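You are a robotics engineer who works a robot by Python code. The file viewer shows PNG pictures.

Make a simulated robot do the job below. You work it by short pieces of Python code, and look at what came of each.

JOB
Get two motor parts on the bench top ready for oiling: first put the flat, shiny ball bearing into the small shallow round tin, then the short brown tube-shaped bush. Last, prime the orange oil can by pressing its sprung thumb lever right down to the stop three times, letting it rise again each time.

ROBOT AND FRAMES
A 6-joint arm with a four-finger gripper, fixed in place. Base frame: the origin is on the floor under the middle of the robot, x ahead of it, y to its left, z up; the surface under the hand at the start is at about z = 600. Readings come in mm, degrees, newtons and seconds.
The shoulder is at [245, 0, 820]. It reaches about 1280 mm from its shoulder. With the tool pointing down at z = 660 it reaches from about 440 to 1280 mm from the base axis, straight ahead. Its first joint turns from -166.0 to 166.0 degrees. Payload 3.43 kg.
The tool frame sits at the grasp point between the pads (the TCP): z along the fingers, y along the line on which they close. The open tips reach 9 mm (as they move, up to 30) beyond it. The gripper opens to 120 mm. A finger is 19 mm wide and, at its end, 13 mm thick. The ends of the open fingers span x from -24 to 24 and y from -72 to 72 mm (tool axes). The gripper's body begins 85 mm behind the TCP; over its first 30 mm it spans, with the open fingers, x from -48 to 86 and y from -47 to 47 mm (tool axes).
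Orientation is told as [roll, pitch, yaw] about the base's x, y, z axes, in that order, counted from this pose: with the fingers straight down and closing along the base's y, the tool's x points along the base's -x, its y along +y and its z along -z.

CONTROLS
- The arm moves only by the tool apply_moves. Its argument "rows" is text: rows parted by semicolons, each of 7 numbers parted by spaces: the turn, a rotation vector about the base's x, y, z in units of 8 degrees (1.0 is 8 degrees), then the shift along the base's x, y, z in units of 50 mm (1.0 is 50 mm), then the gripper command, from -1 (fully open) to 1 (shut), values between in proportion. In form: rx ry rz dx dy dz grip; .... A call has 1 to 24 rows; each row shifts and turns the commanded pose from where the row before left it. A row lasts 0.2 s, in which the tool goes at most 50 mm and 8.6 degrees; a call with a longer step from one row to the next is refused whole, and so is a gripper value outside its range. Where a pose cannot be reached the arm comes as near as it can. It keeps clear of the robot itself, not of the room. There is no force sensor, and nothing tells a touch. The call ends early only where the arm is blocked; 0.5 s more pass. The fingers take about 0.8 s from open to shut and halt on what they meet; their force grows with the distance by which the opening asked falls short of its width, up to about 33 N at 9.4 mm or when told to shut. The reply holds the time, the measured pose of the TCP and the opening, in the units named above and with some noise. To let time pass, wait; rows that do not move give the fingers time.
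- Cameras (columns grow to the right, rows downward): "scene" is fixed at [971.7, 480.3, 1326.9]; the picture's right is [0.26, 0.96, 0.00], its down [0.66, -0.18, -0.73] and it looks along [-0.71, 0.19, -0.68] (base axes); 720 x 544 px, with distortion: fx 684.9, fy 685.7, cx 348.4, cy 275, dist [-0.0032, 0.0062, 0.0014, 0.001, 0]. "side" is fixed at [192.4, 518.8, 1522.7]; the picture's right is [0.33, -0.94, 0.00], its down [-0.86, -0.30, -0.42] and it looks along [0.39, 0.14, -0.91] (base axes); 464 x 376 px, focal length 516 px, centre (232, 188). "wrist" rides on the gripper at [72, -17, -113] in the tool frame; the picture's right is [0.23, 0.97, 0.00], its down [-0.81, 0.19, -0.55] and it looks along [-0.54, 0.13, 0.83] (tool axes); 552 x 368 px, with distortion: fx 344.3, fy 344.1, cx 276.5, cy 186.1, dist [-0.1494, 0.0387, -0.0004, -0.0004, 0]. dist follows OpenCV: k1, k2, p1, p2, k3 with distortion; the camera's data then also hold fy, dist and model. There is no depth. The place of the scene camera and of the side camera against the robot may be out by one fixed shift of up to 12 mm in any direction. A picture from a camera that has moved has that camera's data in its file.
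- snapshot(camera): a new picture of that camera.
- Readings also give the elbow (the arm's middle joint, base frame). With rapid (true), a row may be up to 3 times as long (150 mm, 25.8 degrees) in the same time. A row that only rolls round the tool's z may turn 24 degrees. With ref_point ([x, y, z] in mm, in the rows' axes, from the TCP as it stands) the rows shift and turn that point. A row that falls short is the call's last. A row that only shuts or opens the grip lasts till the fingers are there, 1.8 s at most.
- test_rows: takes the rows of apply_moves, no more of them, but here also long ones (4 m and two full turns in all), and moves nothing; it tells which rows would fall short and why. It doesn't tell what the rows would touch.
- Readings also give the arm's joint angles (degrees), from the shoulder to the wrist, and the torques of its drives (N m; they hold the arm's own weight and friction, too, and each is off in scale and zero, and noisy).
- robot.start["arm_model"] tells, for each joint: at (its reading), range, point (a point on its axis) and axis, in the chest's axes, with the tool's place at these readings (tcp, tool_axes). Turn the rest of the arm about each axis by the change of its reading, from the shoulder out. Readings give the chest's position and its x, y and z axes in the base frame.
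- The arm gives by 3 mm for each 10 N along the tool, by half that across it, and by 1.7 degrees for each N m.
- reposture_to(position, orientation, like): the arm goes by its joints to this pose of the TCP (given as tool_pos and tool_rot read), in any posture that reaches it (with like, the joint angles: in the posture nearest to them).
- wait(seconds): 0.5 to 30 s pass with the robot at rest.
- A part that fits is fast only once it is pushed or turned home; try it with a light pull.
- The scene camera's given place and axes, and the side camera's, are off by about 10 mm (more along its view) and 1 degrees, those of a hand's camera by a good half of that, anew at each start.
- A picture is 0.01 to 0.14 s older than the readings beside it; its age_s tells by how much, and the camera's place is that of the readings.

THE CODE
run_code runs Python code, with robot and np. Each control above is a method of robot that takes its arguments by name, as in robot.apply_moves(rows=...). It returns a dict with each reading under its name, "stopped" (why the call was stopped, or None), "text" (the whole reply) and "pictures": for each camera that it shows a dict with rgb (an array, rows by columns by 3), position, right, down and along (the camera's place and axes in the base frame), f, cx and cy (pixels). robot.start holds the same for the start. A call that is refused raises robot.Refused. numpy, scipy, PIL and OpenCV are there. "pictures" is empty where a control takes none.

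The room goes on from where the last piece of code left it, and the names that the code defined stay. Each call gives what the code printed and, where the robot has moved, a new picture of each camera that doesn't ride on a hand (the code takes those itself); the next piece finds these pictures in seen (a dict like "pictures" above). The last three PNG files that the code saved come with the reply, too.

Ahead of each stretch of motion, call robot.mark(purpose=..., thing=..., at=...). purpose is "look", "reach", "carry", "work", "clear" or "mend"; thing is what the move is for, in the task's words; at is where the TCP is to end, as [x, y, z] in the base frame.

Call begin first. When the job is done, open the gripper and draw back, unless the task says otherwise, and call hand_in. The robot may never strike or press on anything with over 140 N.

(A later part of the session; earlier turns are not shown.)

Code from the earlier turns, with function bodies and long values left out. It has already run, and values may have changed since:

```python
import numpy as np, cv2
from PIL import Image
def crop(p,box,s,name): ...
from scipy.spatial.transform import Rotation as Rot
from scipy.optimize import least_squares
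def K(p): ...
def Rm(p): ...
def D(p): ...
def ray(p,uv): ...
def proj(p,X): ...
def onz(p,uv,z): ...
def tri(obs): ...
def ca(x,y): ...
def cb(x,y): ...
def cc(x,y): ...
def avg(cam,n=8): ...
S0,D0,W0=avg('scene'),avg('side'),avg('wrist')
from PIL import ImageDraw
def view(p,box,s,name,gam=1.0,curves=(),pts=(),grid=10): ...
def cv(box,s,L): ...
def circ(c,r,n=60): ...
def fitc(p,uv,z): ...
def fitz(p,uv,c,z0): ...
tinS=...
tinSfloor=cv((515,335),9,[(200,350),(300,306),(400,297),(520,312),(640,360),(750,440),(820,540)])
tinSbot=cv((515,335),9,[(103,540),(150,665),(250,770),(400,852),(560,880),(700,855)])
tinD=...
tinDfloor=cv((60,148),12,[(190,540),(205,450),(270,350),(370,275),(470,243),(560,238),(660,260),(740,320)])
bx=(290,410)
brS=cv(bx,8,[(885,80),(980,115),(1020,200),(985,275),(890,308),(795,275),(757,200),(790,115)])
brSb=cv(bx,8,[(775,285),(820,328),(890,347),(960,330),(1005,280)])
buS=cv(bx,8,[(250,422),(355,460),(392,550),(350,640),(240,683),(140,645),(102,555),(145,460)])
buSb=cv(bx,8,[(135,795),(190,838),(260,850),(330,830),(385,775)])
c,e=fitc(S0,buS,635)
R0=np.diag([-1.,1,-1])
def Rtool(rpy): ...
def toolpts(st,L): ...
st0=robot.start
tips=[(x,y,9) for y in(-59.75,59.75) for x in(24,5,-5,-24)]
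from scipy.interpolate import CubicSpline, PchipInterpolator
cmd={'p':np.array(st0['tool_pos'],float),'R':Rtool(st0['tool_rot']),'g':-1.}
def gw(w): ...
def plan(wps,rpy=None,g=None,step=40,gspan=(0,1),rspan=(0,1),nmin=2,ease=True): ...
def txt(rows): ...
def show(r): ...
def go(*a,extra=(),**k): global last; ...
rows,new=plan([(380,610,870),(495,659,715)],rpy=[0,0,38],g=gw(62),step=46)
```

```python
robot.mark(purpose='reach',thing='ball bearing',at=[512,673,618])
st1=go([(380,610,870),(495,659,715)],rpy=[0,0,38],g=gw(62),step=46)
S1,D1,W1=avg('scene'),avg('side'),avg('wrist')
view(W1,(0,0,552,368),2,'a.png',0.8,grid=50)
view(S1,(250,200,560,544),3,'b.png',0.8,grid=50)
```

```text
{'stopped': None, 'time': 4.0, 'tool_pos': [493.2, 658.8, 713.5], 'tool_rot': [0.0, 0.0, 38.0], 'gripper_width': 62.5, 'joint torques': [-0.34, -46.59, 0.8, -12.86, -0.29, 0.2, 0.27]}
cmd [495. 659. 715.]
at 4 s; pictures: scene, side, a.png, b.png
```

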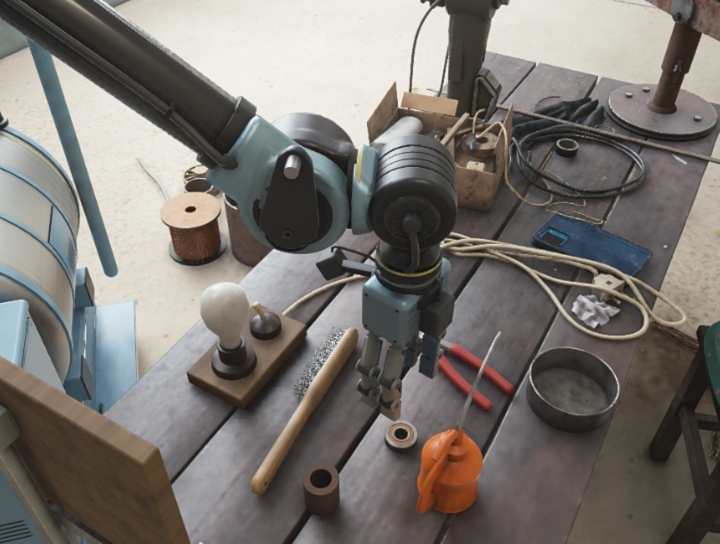

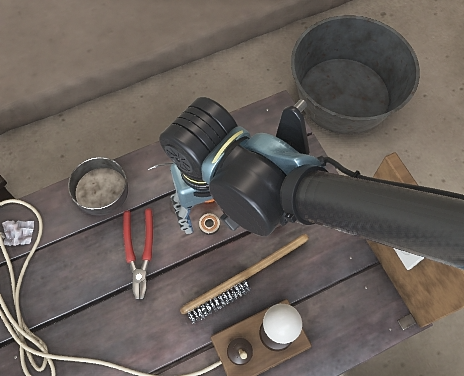

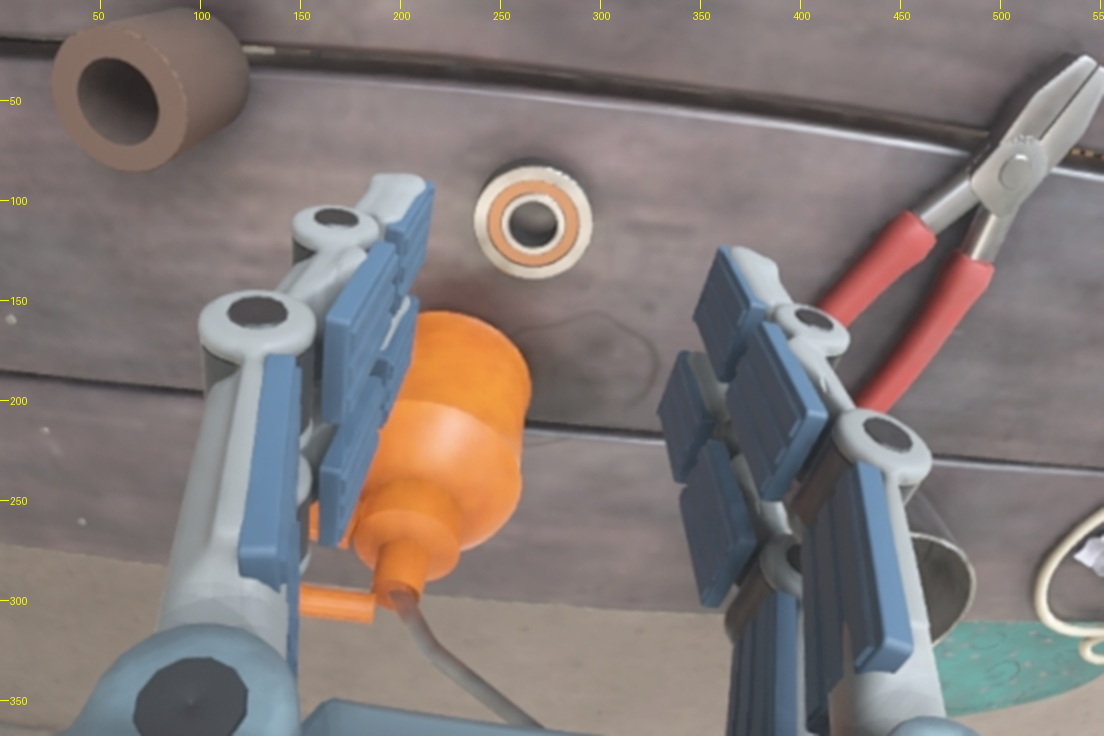

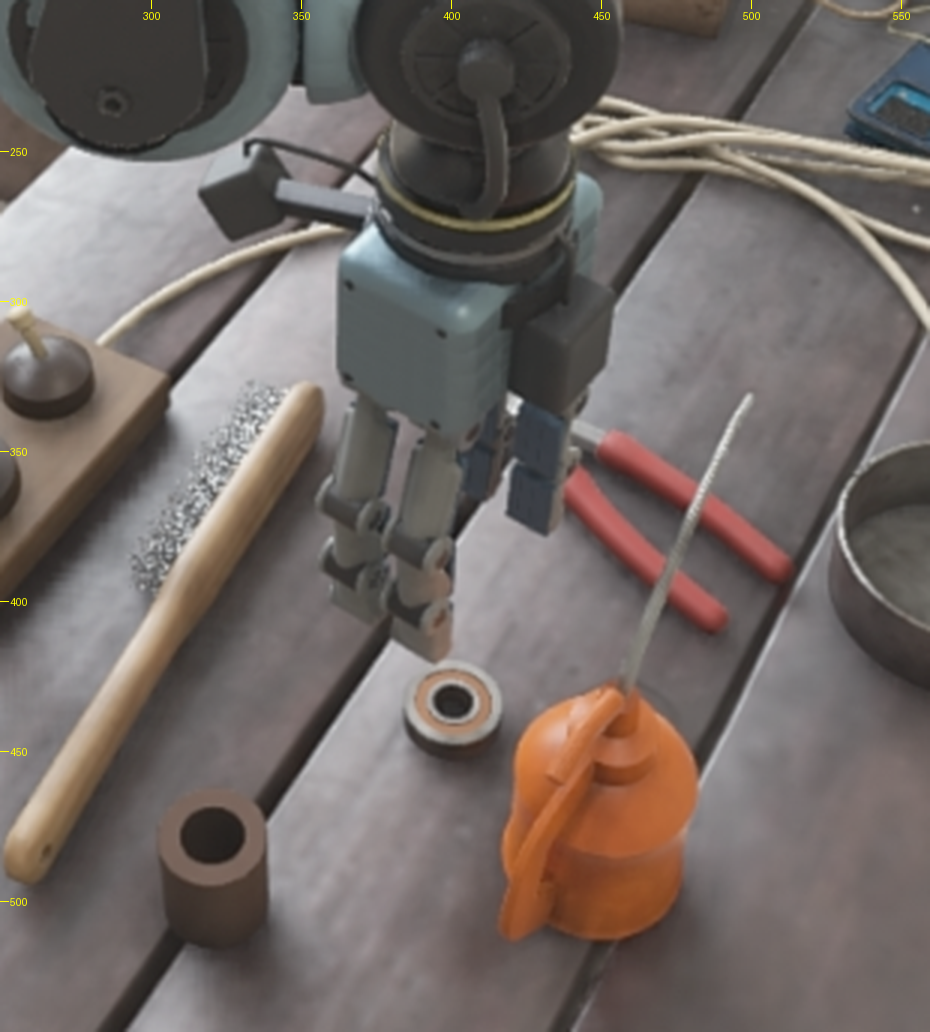

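```python
def meanstate(st,W):
    return st
print(W1['position'],W0['position'])
tips=[(x,y,26) for y in(-31.25,31.25) for x in(24,5,-5,-24)]
view(W1,(150,70,400,260),5,'a.png',0.8,pts=proj(W1,toolpts(st1,tips)))
view(S1,(345,320,455,450),8,'b.png',0.6,pts=proj(S1,toolpts(st1,tips)))
view(D1,(160,170,240,245),12,'c.png',0.7,pts=proj(D1,toolpts(st1,tips)))
```

```text
[446.9 600.7 825.4] [  51.7  509.6 1056.5]
at 4 s; pictures: a.png, b.png, c.png
```

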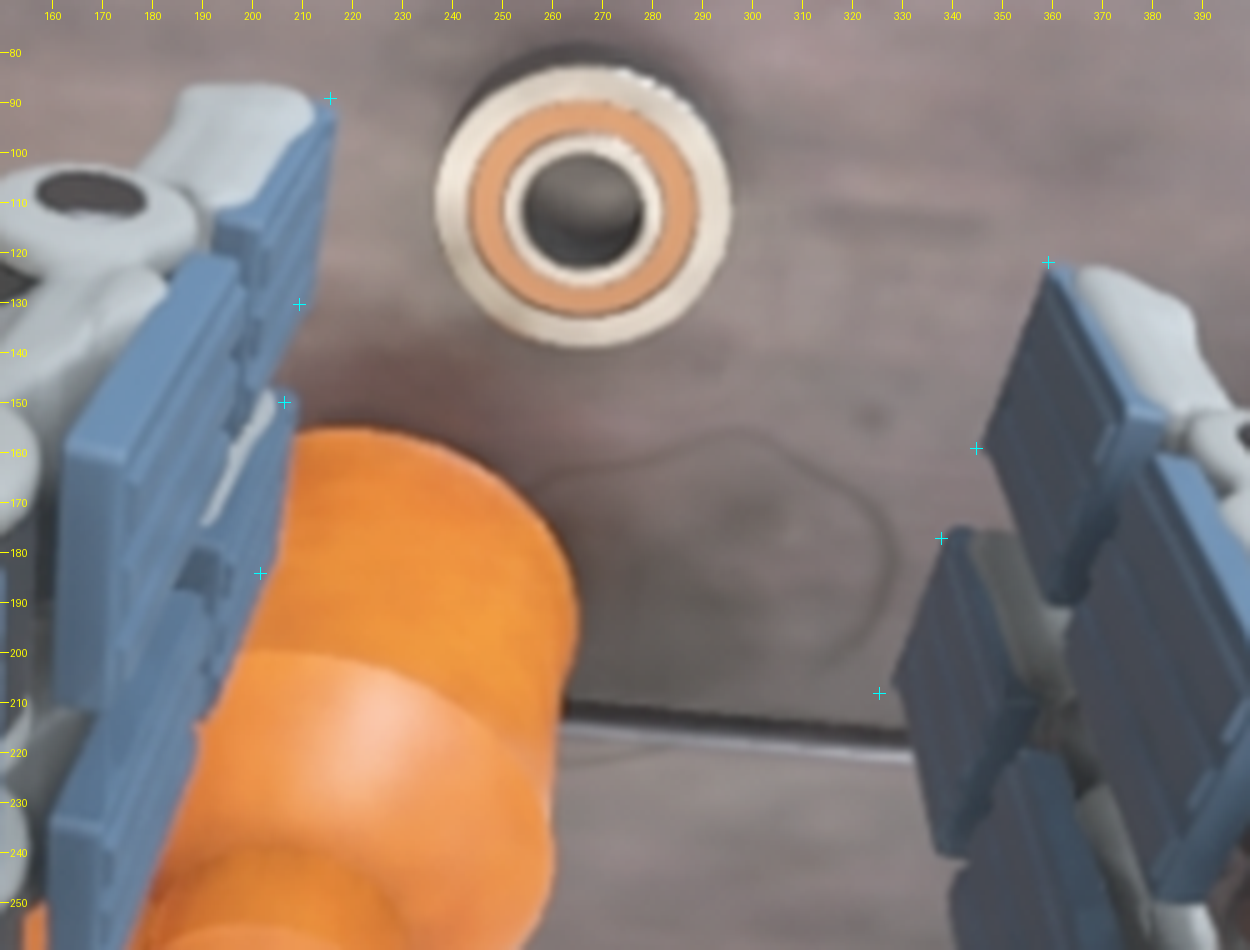

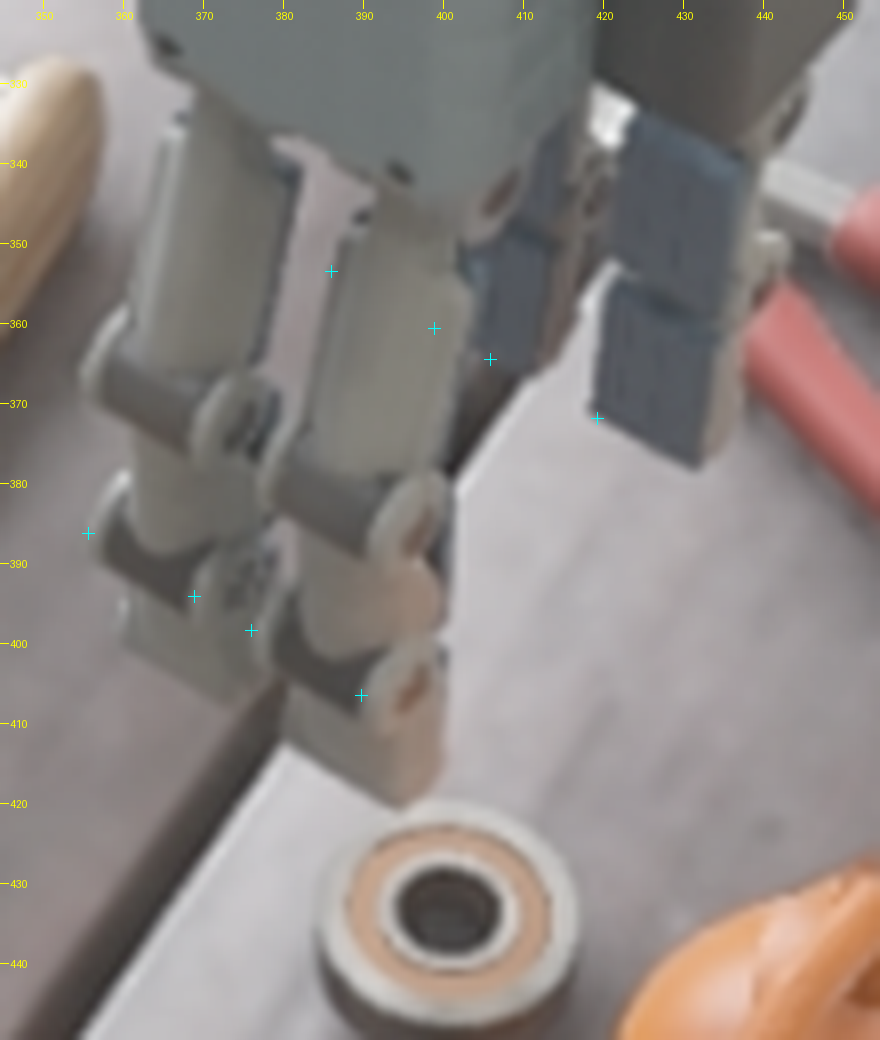

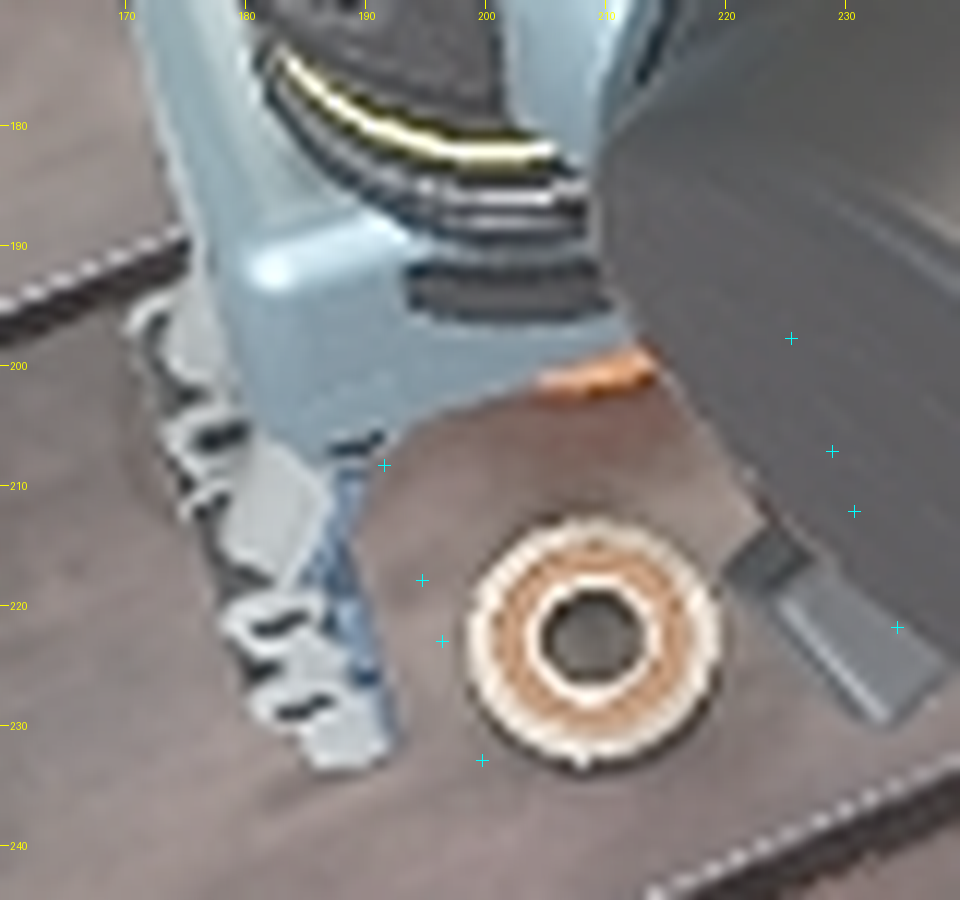

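```python
view(W0,(195,190,400,362),6,'a.png',0.7)
view(W1,(0,0,270,368),4,'b.png',0.8,grid=20)
view(S0,(160,300,530,544),4,'c.png',0.7,grid=20)
```

```text
at 4 s; pictures: a.png, b.png, c.png
```

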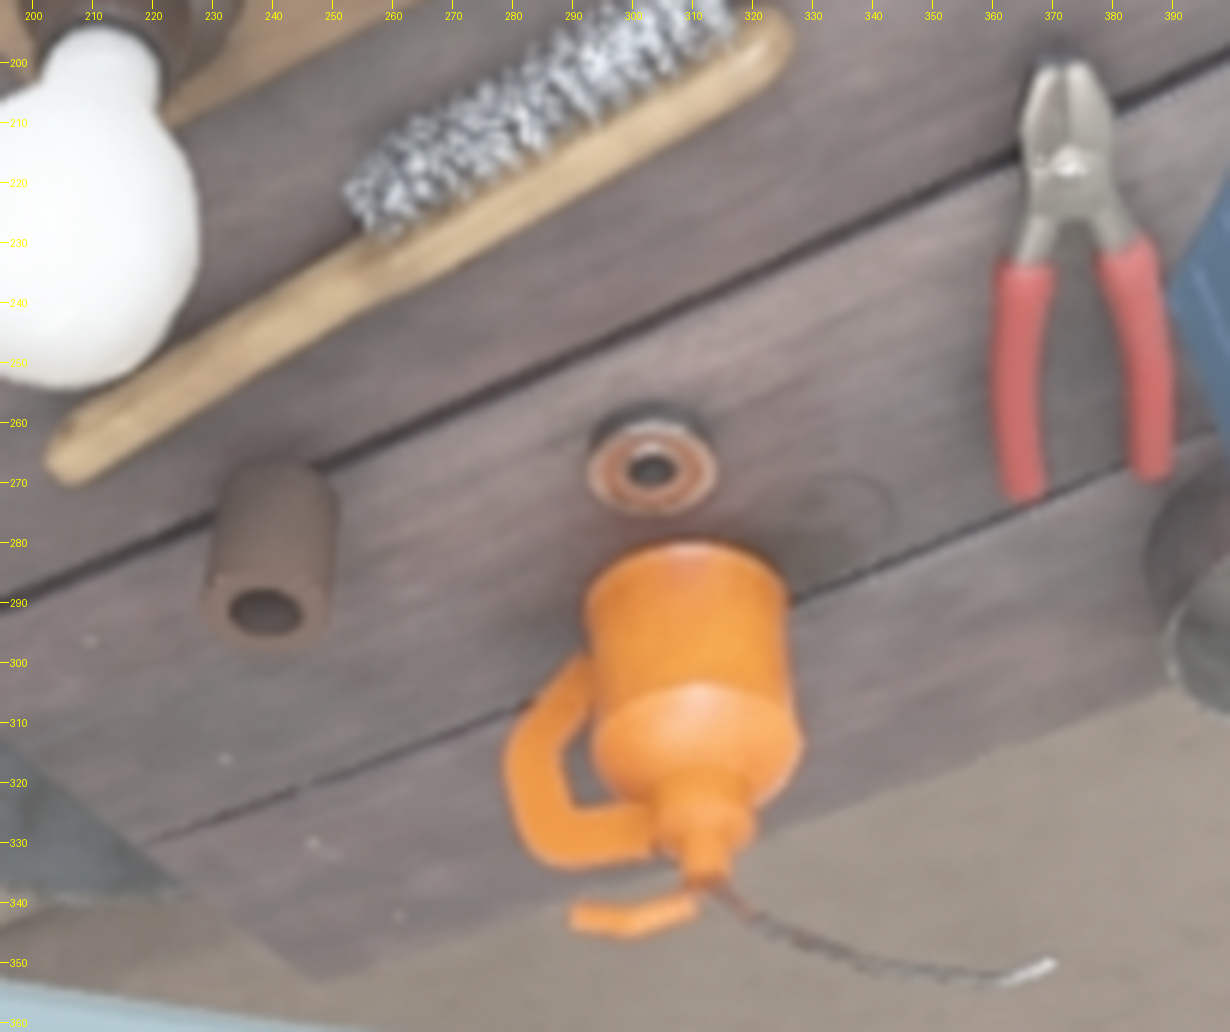

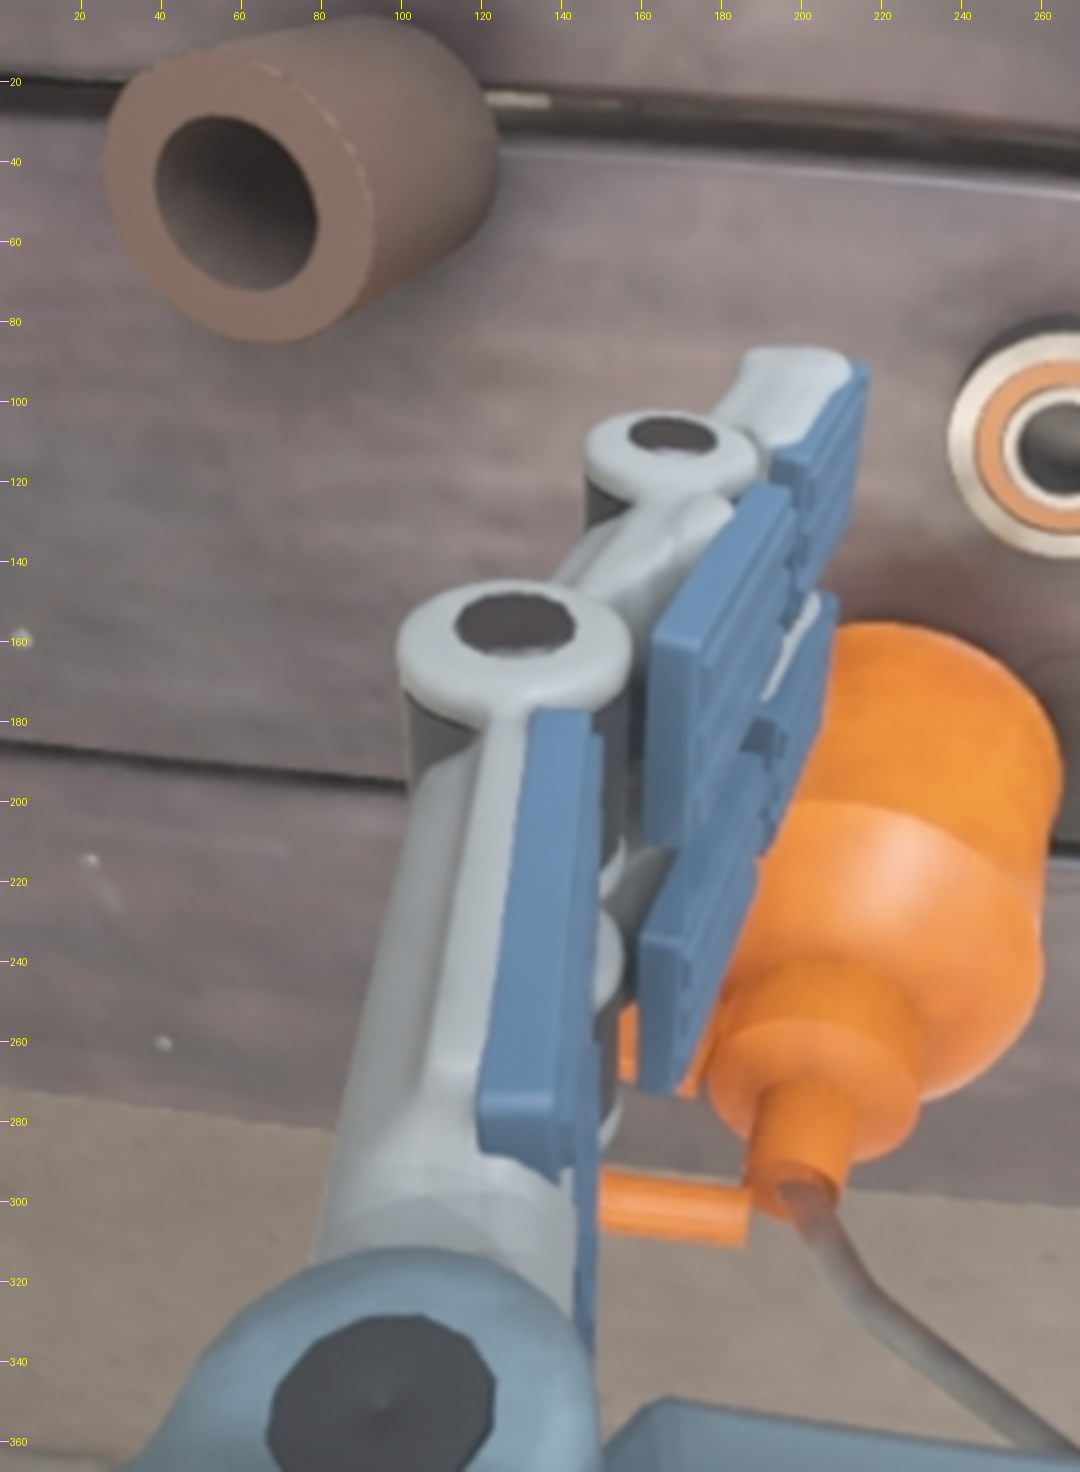

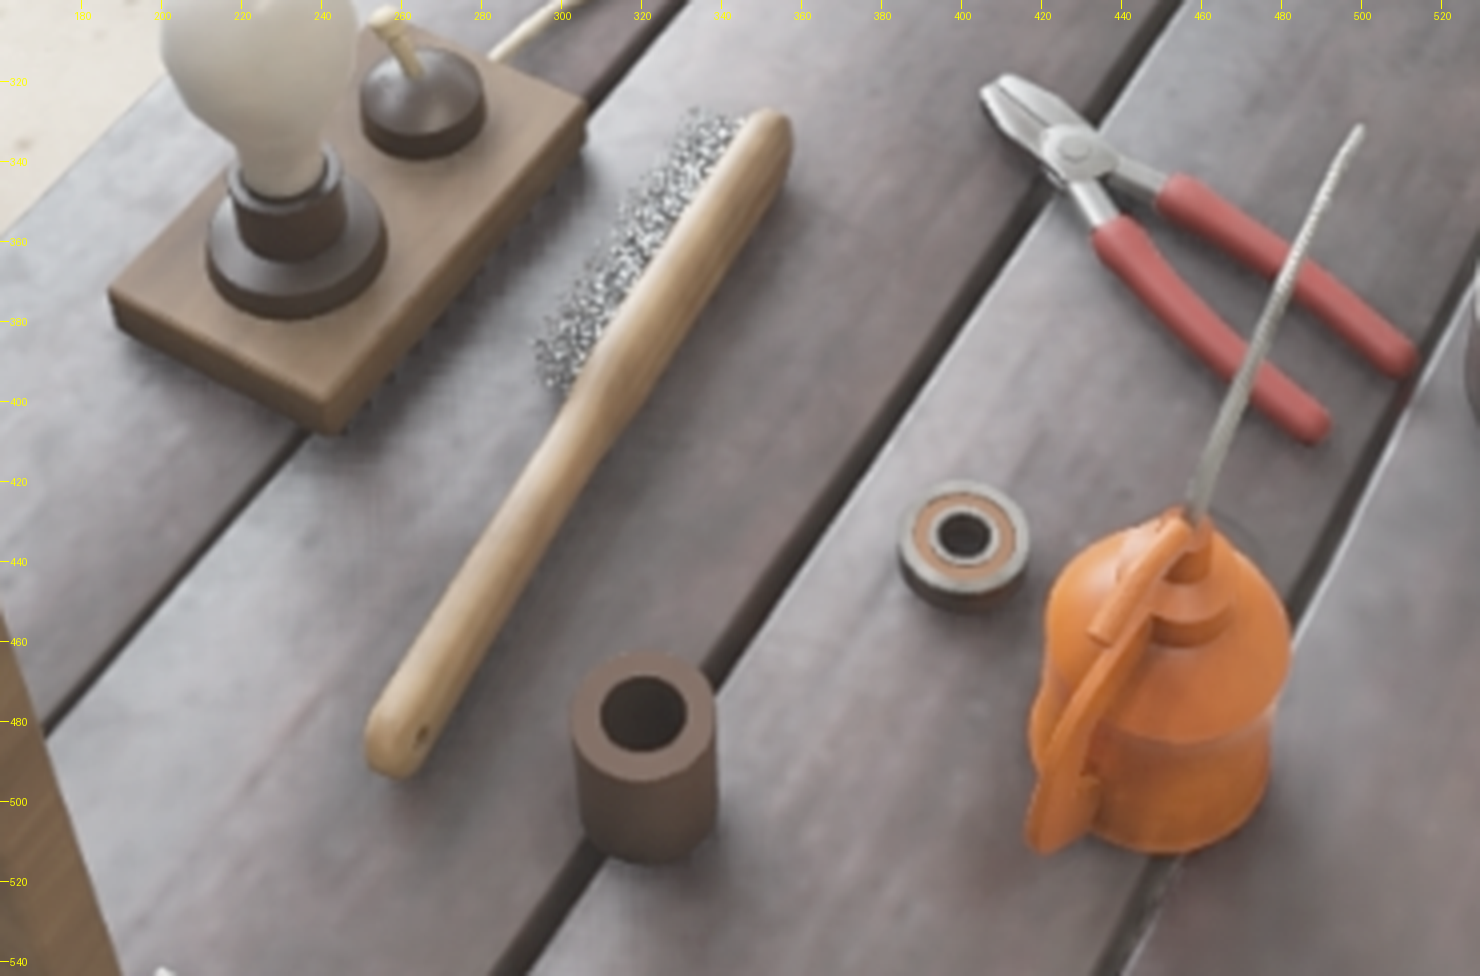

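```python
def dot(p,uv,r=3):
    g=p['rgb'].astype(float).mean(2); u,v=int(round(uv[0])),int(round(uv[1]))
    w=g[v-r:v+r+1,u-r:u+r+1]; w=w-np.median(w); w=np.clip(w-.35*w.max(),0,None)
    yy,xx=np.mgrid[v-r:v+r+1,u-r:u+r+1]; return ((w*xx).sum()/w.sum(),(w*yy).sum()/w.sum())
c1=lambda box,s,x,y:cv(box,s,[(x,y)])[0]
w0=lambda x,y:c1((195,190),6,x,y); w1=lambda x,y:c1((0,0),4,x,y); s0=lambda x,y:c1((160,300),4,x,y); d0=lambda x,y:c1((0,0),3,x,y)
w0b=lambda x,y:c1((0,0),2,x,y)
views={'S':(S0,'scene',None),'D':(D0,'side',None),'W0':(W0,'wrist',st0),'W1':(W1,'wrist',st1)}
OB={'bearing':{'S':c1((290,410),8,888,191),'D':c1((160,170),12,593,637),'W0':w0(652,469),'W1':c1((150,70),5,583,210)},
'bush':{'S':c1((290,410),8,247,548),'D':cb(1124,447),'W0':w0(265,612),'W1':w1(237,203)},
'pivot':{'S':s0(1073,148),'D':d0(416,830),'W0':w0(1070,165),'W1':w0b(1016,172)},
'spout':{'S':s0(1360,127),'D':cb(490,247),'W0':w0(1054,963)},
'n1':{'D':dot(D0,(267,110)),'W0':dot(W0,w0(399,915)),'W1':dot(W1,w1(163,1043))},
'n2':{'D':dot(D0,(280,132)),'W0':dot(W0,w0(313,843)),'W1':dot(W1,w1(90,860))},
'n3':{'D':dot(D0,(292,156)),'W0':dot(W0,w0(225,759)),'W1':dot(W1,w1(22,638))},
'n4':{'D':dot(D0,(311,188)),'W0':dot(W0,w0(90,640))},
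'n5':{'D':dot(D0,(15.5,357)),'W0':dot(W0,(503,131))},
'sw':{'S':s0(385,18),'D':d0(730,1066),'W0':w0b(497,348)},
'bulb':{'S':(224,307),'D':d0(848,970),'W0':w0b(409,461)},
'bc1':{'S':s0(586,102),'D':d0(634,1015),'W0':w0b(579,349)},
'bc2':{'S':s0(108,292),'W0':w0b(355,357)},
'neck':{'S':s0(1194,522),'W1':w1(793,1190),'D':c1((170,140),12,415,262)},
'levertip':{'S':s0(1098,637),'D':c1((170,140),12,708,187),'W0':w0(571,916)},
'tinspot1':{'S':c1((515,335),9,643,592),'D':c1((60,148),12,400,425)},
'tinspot2':{'S':c1((515,335),9,512,516),'D':c1((60,148),12,421,535)},
}
SIG={'bulb':1.5,'neck':1.5,'bc1':1,'bc2':1,'sw':1,'levertip':1,'spout':1}
# fingertip observations: (view, state, x, side, half opening, key of reach, uv, sigma)
FO=[]
for x,a,b in [(23.5,(447,135),(374,99)),(5,(444,408),(265,320)),(-5,(443,505),(213,418)),(-23.5,(446,742),(117,603))]:
    FO+=[('W0',st0,x,-59.75,'open',c1((60,70),6,*a),1.5),('W0',st0,x,59.75,'open',c1((370,140),6,*b),1.5)]
for x,y,a in [(23.5,-31.25,(337,108)),(-5,-31.25,(297,395)),(23.5,31.25,(1048,265)),(5,31.25,(984,450)),(-5,31.25,(950,527)),(-23.5,31.25,(893,683))]:
    FO+=[('W1',st1,x,y,'62',c1((150,70),5,*a),1.5)]
FO+=[('S',st0,-23.5,-59.75,'open',c1((120,0),6,306,409),1.),('S',st0,-23.5,59.75,'open',c1((120,0),6,902,341),1.),
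('S',st1,-23.5,31.25,'62',c1((345,320),8,697,470),.8),('S',st1,-5,31.25,'62',c1((345,320),8,588,412),.8),('S',st1,5,31.25,'62',c1((345,320),8,530,380),1.),
('D',st1,23.5,31.25,'62',c1((160,170),12,400,750),1.)]
def corr(p,kind,st,q,dv=np.zeros(6)):
    p=dict(p); R=Rm(p)
    if kind=='wrist':
        T=Rtool(st['tool_rot']); dR=Rot.from_rotvec(T@np.radians(q[3:])+np.radians(dv[3:])).as_matrix(); p['position']=p['position']+T@q[:3]+dv[:3]
    else:
        dR=Rot.from_rotvec(np.radians(q[3:])).as_matrix(); p['position']=p['position']+q[:3]
    p['right'],p['down'],p['along']=R@dR.T; return p
def BA(verbose=True):
    global CQ,XP,REACH,CV
    names=list(OB); rk=sorted({f[4] for f in FO}); wv=[k for k in views if views[k][1]=='wrist']
    X0=np.array([tri([(views[v][0],uv) for v,uv in OB[n].items()])[0] for n in names])
    def un(x):
        cq={'scene':x[:6],'side':x[6:12],'wrist':x[12:18]}; i=18
        re=dict(zip(rk,x[i:i+len(rk)])); i+=len(rk)
        dv=dict(zip(wv,x[i:i+6*len(wv)].reshape(-1,6))); i+=6*len(wv)
        return cq,re,dv,dict(zip(names,x[i:].reshape(-1,3)))
    def f(x,rep=False):
        cq,re,dv,X=un(x); C={k:corr(*v,cq[v[1]],dv.get(k,np.zeros(6))) for k,v in views.items()}; r=[]
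        for n in names:
            e={v:proj(C[v],X[n])-uv for v,uv in OB[n].items()}
            for v in e: r+=list(e[v]/SIG.get(n,.5))
            if rep: print(n,X[n].round(1),{v:e[v].round(1).tolist() for v in e})
        for v,st,a,b,k,uv,sg in FO:
            c=corr(*views[v],cq[views[v][1]]); e=proj(c,toolpts(st,[(a,b,re[k])]))-uv; r+=list(e/sg)
            if rep and verbose>1: print(v,a,b,e.round(1))
        r+=list(cq['scene']/[12,12,12,1,1,1])+list(cq['side']/[12,12,12,1,1,1])+list(cq['wrist']/[5,5,5,.6,.6,.6])
        for k in dv: r+=list(dv[k]/[.7,.7,.7,.12,.12,.12])
        r+=[(re['open']-9)/.5]+[(re[k]-25)/6 for k in rk if k!='open']
        ns=[X[n][2] for n in names if n[0]=='n' and n[1].isdigit()]; r+=list((np.array(ns)-np.mean(ns))/1.)
        return np.array(r) if not rep else C
    x0=np.r_[np.zeros(18),[9 if k=='open' else 26 for k in rk],np.zeros(6*len(wv)),X0.ravel()]
    s=least_squares(f,x0,loss='soft_l1',f_scale=2); CQ,REACH,dv,XP=un(s.x); CV=f(s.x,True)
    sd=un(np.sqrt(np.diag(np.linalg.inv(s.jac.T@s.jac))))
    print('cost',s.cost,{k:v.round(2) for k,v in CQ.items()},REACH,'sd',sd[1],sd[3]['bearing'])
BA(2)
```

```text
bearing [505.6 660.4 609.8] {'S': [-0.0, 0.0], 'D': [0.2, 0.2], 'W0': [-0.3, -0.0], 'W1': [0.1, 0.1]}
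bush [560.  551.2 643.2] {'S': [0.5, -0.1], 'D': [0.3, -0.1], 'W0': [-0.0, -0.1], 'W1': [-0.0, -0.1]}
pivot [365.7 744.2 610. ] {'S': [0.2, 0.2], 'D': [-0.2, 0.8], 'W0': [0.2, 1.3], 'W1': [-0.1, -0.2]}
spout [508.1 763.4 764.1] {'S': [0.1, -0.3], 'D': [0.2, -0.5], 'W0': [-0.2, -0.5]}
n1 [787.7 636.  599.2] {'D': [-0.2, -0.1], 'W0': [0.0, -0.1], 'W1': [-0.1, -0.1]}
n2 [745.6 594.  599.2] {'D': [-0.1, 0.1], 'W0': [-0.4, -0.4], 'W1': [-0.0, 0.2]}
n3 [701.  554.5 599.2] {'D': [0.1, -0.0], 'W0': [0.1, 0.0], 'W1': [-0.0, -0.0]}
n4 [645.2 499.  599.1] {'D': [0.1, 0.1], 'W0': [0.1, 0.2]}
n5 [171.6 886.9 599.3] {'D': [0.3, -0.2], 'W0': [0.3, -0.2]}
sw [295.5 523.  660.9] {'S': [0.6, -0.1], 'D': [0.0, 0.1], 'W0': [-0.5, -0.1]}
bulb [353.3 481.  722.3] {'S': [0.3, -0.3], 'D': [0.3, -0.5], 'W0': [-0.2, -0.5]}
bc1 [309.1 585.  617.4] {'S': [-0.7, 0.1], 'D': [-0.7, -0.4], 'W0': [0.0, -0.1]}
bc2 [353.8 419.9 618.5] {'S': [0.3, -0.0], 'W0': [-0.4, -0.1]}
neck [578.6 693.9 704.1] {'S': [-1.2, 1.1], 'W1': [0.5, 0.7], 'D': [0.1, 0.5]}
levertip [605.  658.6 705.8] {'S': [-0.6, 0.2], 'D': [-0.7, -0.2], 'W0': [0.3, 0.3]}
tinspot1 [510.6 905.7 600.3] {'S': [-0.1, 0.0], 'D': [-0.1, -0.1]}
tinspot2 [494.  894.1 600.5] {'S': [-0.1, 0.0], 'D': [-0.2, -0.1]}
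W0 23.5 -59.75 [ 0.6 -0.1]
W0 23.5 59.75 [-0.1  0.1]
W0 5 -59.75 [ 0.4 -1.5]
W0 5 59.75 [-0.6 -0.6]
W0 -5 -59.75 [0.4 3.8]
W0 -5 59.75 [-1.4  0.9]
W0 -23.5 -59.75 [0.1 0.1]
W0 -23.5 59.75 [-1.5 -0.1]
W1 23.5 -31.25 [ 0.8 -1.2]
W1 -5 -31.25 [0.2 0.7]
W1 23.5 31.25 [ 0.9 -0.5]
W1 5 31.25 [ 0.  -1.4]
W1 -5 31.25 [-0.  1.]
W1 -23.5 31.25 [-0.3  0.1]
S -23.5 -59.75 [ 0.3 -0.4]
S -23.5 59.75 [-1.1 -0.2]
S -23.5 31.25 [-0.2  0.1]
S -5 31.25 [-0.1 -0.3]
S 5 31.25 [-0.  -0.3]
D 23.5 31.25 [-0.  -0.5]
cost 21.45236403206481 {'scene': array([-1.554e+01,  2.100e+00, -2.243e+01, -2.000e-02,  6.000e-01,
        8.600e-01]), 'side': array([ 2.7 , -2.69, -1.27, -0.64, -0.01,  0.14]), 'wrist': array([ 0.24,  1.52, -0.24,  0.73, -0.03,  0.51])} {'62': np.float64(27.337216848596555), 'open': np.float64(8.955590353243476)} sd {'62': np.float64(0.8707965923485111), 'open': np.float64(0.49615325253550413)} [0.76527154 0.68574368 1.3439944 ]
at 4 s; pictures: none, as the robot has not moved
```

```python
Sc,Dc=CV['S'],CV['D']
for z in (630,633,636,639):
    cS,e=fitc(Sc,tinS,z); cD,e2=fitc(Dc,tinD,z); print(z,cS,e,cD,e2)
print('floor',fitc(Sc,tinSfloor,600.4),fitc(Dc,tinDfloor,600.4),'bot',fitc(Sc,tinSbot,599))
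print('bearing',fitc(Sc,brS,609.8),fitc(Sc,brSb,599),fitc(CV['W1'],cv((150,70),5,[(583,65),(732,205),(585,349),(435,200),(690,108),(480,105),(688,308),(478,305)]),609.8))
print('bush',fitc(Sc,buS,643.2),fitc(Sc,buSb,599),fitc(CV['W1'],cv((0,0),4,[(104,160),(215,53),(330,120),(375,235),(275,343),(145,270)]),643.2),fitc(CV['W1'],cv((0,0),4,[(370,15),(450,55),(499,150),(470,232)]),599))
canb=cv((150,70),5,[(310,430),(360,427),(450,446),(530,505),(575,590)])
print('can base',fitc(CV['W1'],canb,599),fitc(Sc,cv((160,300),4,[(1090,830),(1130,848),(1180,852),(1230,835),(1265,790)]),599))
```

```text
630 [495.9 889.   53.8] 0.48 [504.1 886.7  53.6] 1.32
633 [498.  887.2  53.6] 0.48 [503.1 885.4  53.4] 1.31
636 [500.  885.4  53.3] 0.48 [502.1 884.2  53.2] 1.31
639 [502.1 883.6  53.1] 0.48 [501.  882.9  53.1] 1.3
floor (array([501.8, 884.4,  50.7]), np.float64(0.29)) (array([501.9, 883.2,  50.1]), np.float64(0.5)) bot (array([500.6, 885.1,  51.7]), np.float64(0.2))
bearing (array([505.7, 660.3,  20. ]), np.float64(0.45)) (array([506.5, 660.3,  19. ]), np.float64(0.01)) (array([505.7, 660.6,  19.8]), np.float64(0.21))
bush (array([560.2, 550.5,  19.7]), np.float64(0.19)) (array([559.4, 550.6,  20.5]), np.float64(0.04)) (array([560. , 551.5,  19.5]), np.float64(0.29)) (array([560. , 551. ,  19.5]), np.float64(0.3))
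can base (array([578.9, 693.5,  33.5]), np.float64(0.2)) (array([579.5, 694. ,  33.2]), np.float64(0.14))
at 4 s; pictures: none, as the robot has not moved
```

```python
def wcam(p,st): return corr(p,'wrist',st,CQ['wrist'])
def ontoolx(p,st,uv,x):
    o,d=ray(wcam(p,st),uv); T=Rtool(st['tool_rot']); o=T.T@(o-np.array(st['tool_pos'])); d=T.T@d
    return (o+d*(x-o[0])/d[0]).round(1)
for nm,a,x in [('k1 cap',(672,434),25.5),('k1 outer',(585,445),24.5),('k1 inner',(757,462),24.5),('k2 cap',(515,625),25.5),('k2 outer',(398,645),24.5),('tip outer',(746,352),23.5),('tip',(800,347),23.5),('pad',(868,366),23.5)]:
    print(nm,ontoolx(W1,st1,w1(*a),x))
for nm,a,x in [('k1 cap',(814,319),25.5),('k1 outer',(850,340),24.5),('k2 cap',(887,434),25.5),('k2 outer',(932,460),24.5),('tip outer',(776,263),23.5),('pad',(720,247),23.5)]:
    print(nm,ontoolx(W1,st1,w0b(*a),x))
r=robot.snapshot(camera='wrist'); print(r.keys(), r['text'])
```

```text
k1 cap [ 25.5 -43.1  -5.7]
k1 outer [ 24.5 -49.3  -8.9]
k1 inner [ 24.5 -35.9  -5.6]
k2 cap [ 25.5 -43.7 -38.9]
k2 outer [ 24.5 -49.8 -42.2]
tip outer [ 23.5 -43.5  22.5]
tip [ 23.5 -38.9  27.2]
pad [ 23.5 -31.5  25.7]
k1 cap [25.5 41.9 -5.1]
k1 outer [24.5 48.5 -8.2]
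k2 cap [ 25.5  42.5 -38.2]
k2 outer [ 24.5  49.3 -41. ]
tip outer [23.5 43.6 24.3]
pad [23.5 30.8 25.8]
dict_keys(['stopped', 'text', 'taken', 'pictures']) taken
at 4 s; pictures: none, as the robot has not moved
```

```python
u38=np.array([np.cos(np.radians(38)),np.sin(np.radians(38)),0]); v38=np.array([-u38[1],u38[0],0])
off=cmd['p']-np.array(st1['tool_pos'])
B=np.array([505.6,660.5,609.8])
T=B-17*u38; T[2]=631.3
robot.mark(purpose='reach',thing='ball bearing',at=T.round(1).tolist())
st2=go([T+[0,1,40]+off,T+off],g=gw(54),step=25)
S2,D2,W2=avg('scene'),avg('side'),avg('wrist')
print(T)
W2c=wcam(W2,st2)
view(W2,(130,60,430,300),4,'a.png',0.8,curves=[proj(W2c,circ(B,20))],pts=proj(W2c,toolpts(st2,[(x,y,28.5) for y in(-27,27) for x in(23.5,5,-5,-23.5)])))
view(S2,(320,290,520,530),4,'b.png',0.7,grid=20)
```

```text
{'stopped': None, 'time': 5.5, 'tool_pos': [490.0, 649.2, 633.1], 'tool_rot': [0.2, -0.1, 38.2], 'gripper_width': 53.7, 'joint torques': [-0.84, -47.58, 0.99, -10.58, -0.28, 0.29, 0.2]}
cmd [494.  650.2 632.8]
[492.20381719 650.03375492 631.3       ]
at 6 s; pictures: scene, side, a.png, b.png
```

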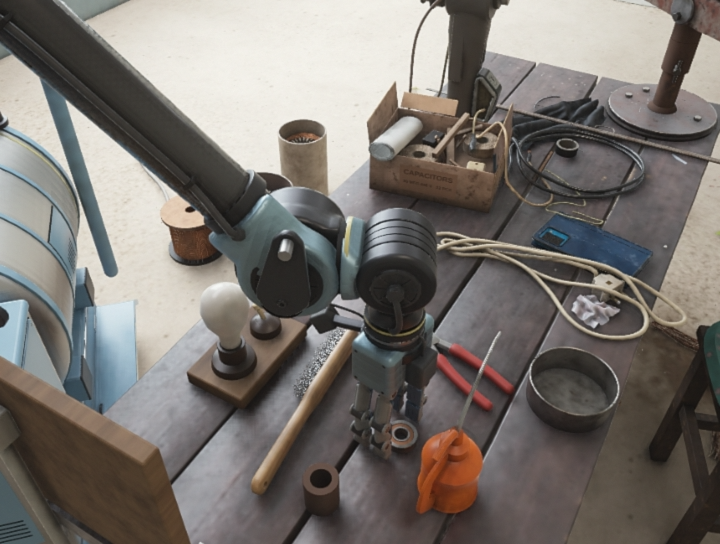

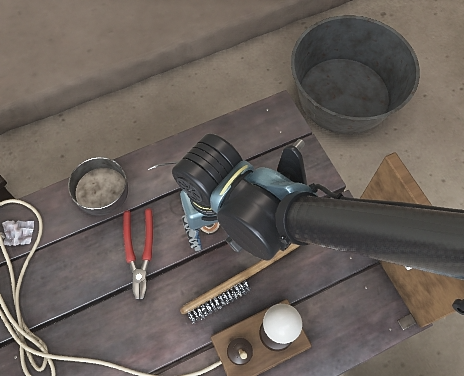

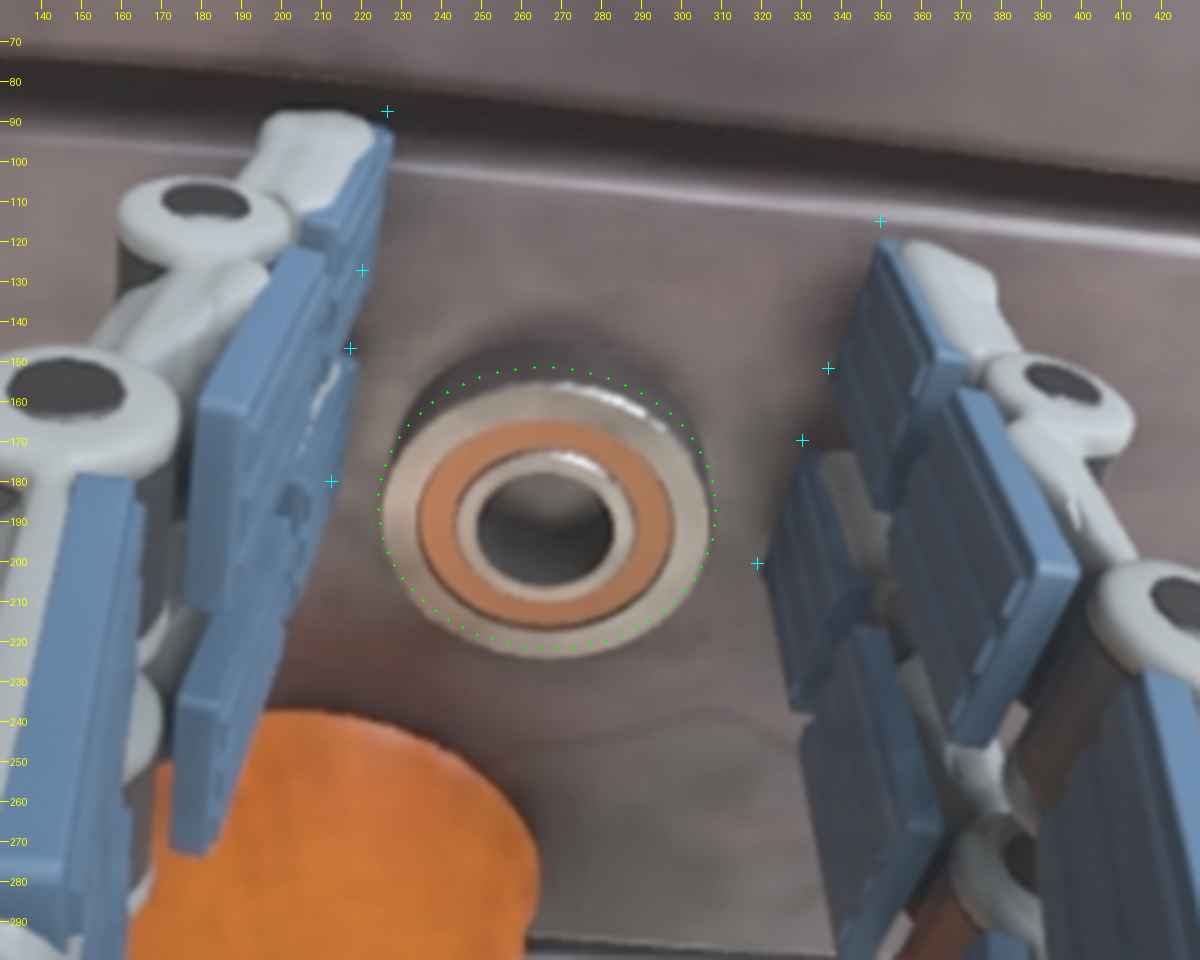

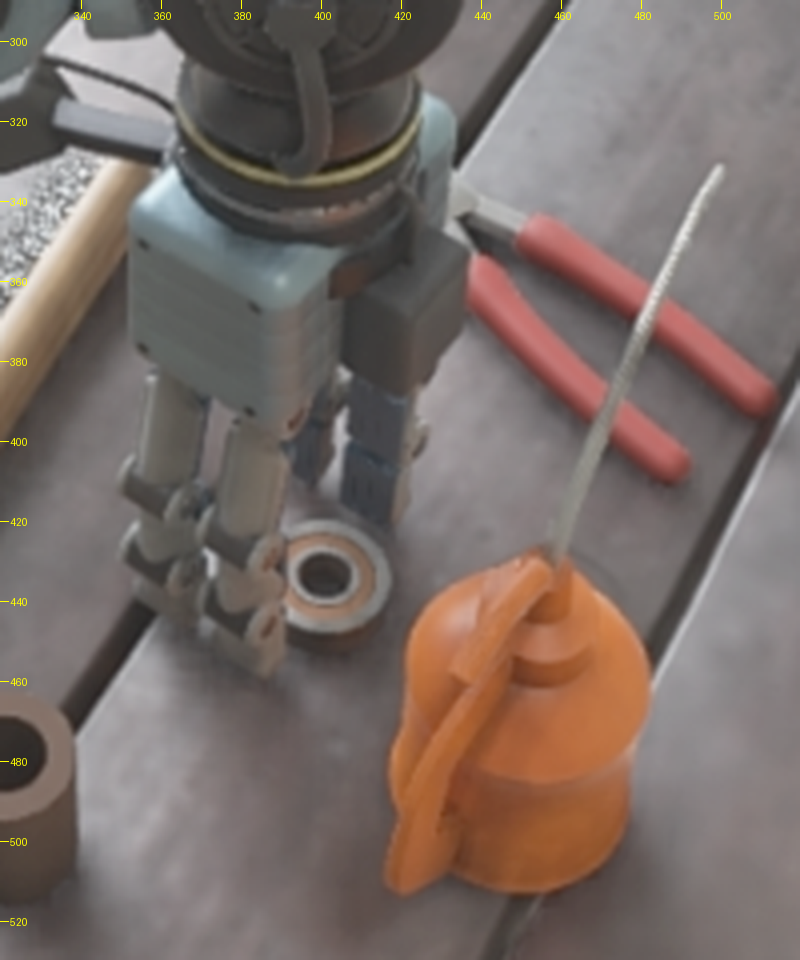

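```python
for W,st in [(W0,st0),(W1,st1),(W2,st2)]:
    T_=Rtool(st['tool_rot']); print((T_.T@(W['position']-np.array(st['tool_pos']))).round(2),(Rm(W)@T_).round(4).tolist())
    print(st['joint angles'],st['chest position'],st['chest axes'])
for i in range(3): print(robot.snapshot(camera='wrist')['pictures']['wrist']['position'])
view(S2,(345,390,430,470),12,'b.png',0.55,pts=proj(Sc,toolpts(st2,[(x,y,27) for y in(-27,27,-39) for x in(23.5,5,-5,-23.5)])))
view(D2,(170,190,240,260),12,'c.png',0.7,pts=proj(Dc,toolpts(st2,[(x,y,27) for y in(-27,27,39) for x in(23.5,5,-5,-23.5)])))
```

```text
[  73.    -17.3  -112.47] [[0.2299, 0.9732, -0.0029], [-0.8113, 0.19, -0.5529], [-0.5376, 0.1295, 0.8333]]
[-104.6, 2.5, 0.0, 107.0, -0.7, 90.1, 104.6] [255.3, 0.1, 817.2] [[0.9999, 0.0, -0.0132], [0.0, 1.0, -0.0001], [0.0132, 0.0001, 0.9999]]
[  72.25  -17.28 -111.9 ] [[0.2321, 0.9726, -0.0009], [-0.8108, 0.1929, -0.5526], [-0.5373, 0.129, 0.8335]]
[-70.2, 31.4, 0.0, 129.6, -0.7, 89.7, 32.1] [255.0, 0.1, 817.2] [[0.9999, 0.0, -0.0133], [0.0, 1.0, -0.0001], [0.0133, 0.0001, 0.9999]]
[  70.65  -16.39 -111.88] [[0.2297, 0.9733, -0.002], [-0.8116, 0.1902, -0.5524], [-0.5372, 0.1285, 0.8336]]
[-70.1, 37.2, 0.0, 139.1, -0.5, 89.6, 31.9] [255.0, 0.1, 817.1] [[0.9999, 0.0, -0.0133], [0.0, 1.0, -0.0001], [0.0133, 0.0001, 0.9999]]
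[444.7 592.2 744.8]
[444.7 592.2 744.8]
[444.7 592.2 744.8]
at 6 s; pictures: b.png, c.png
```

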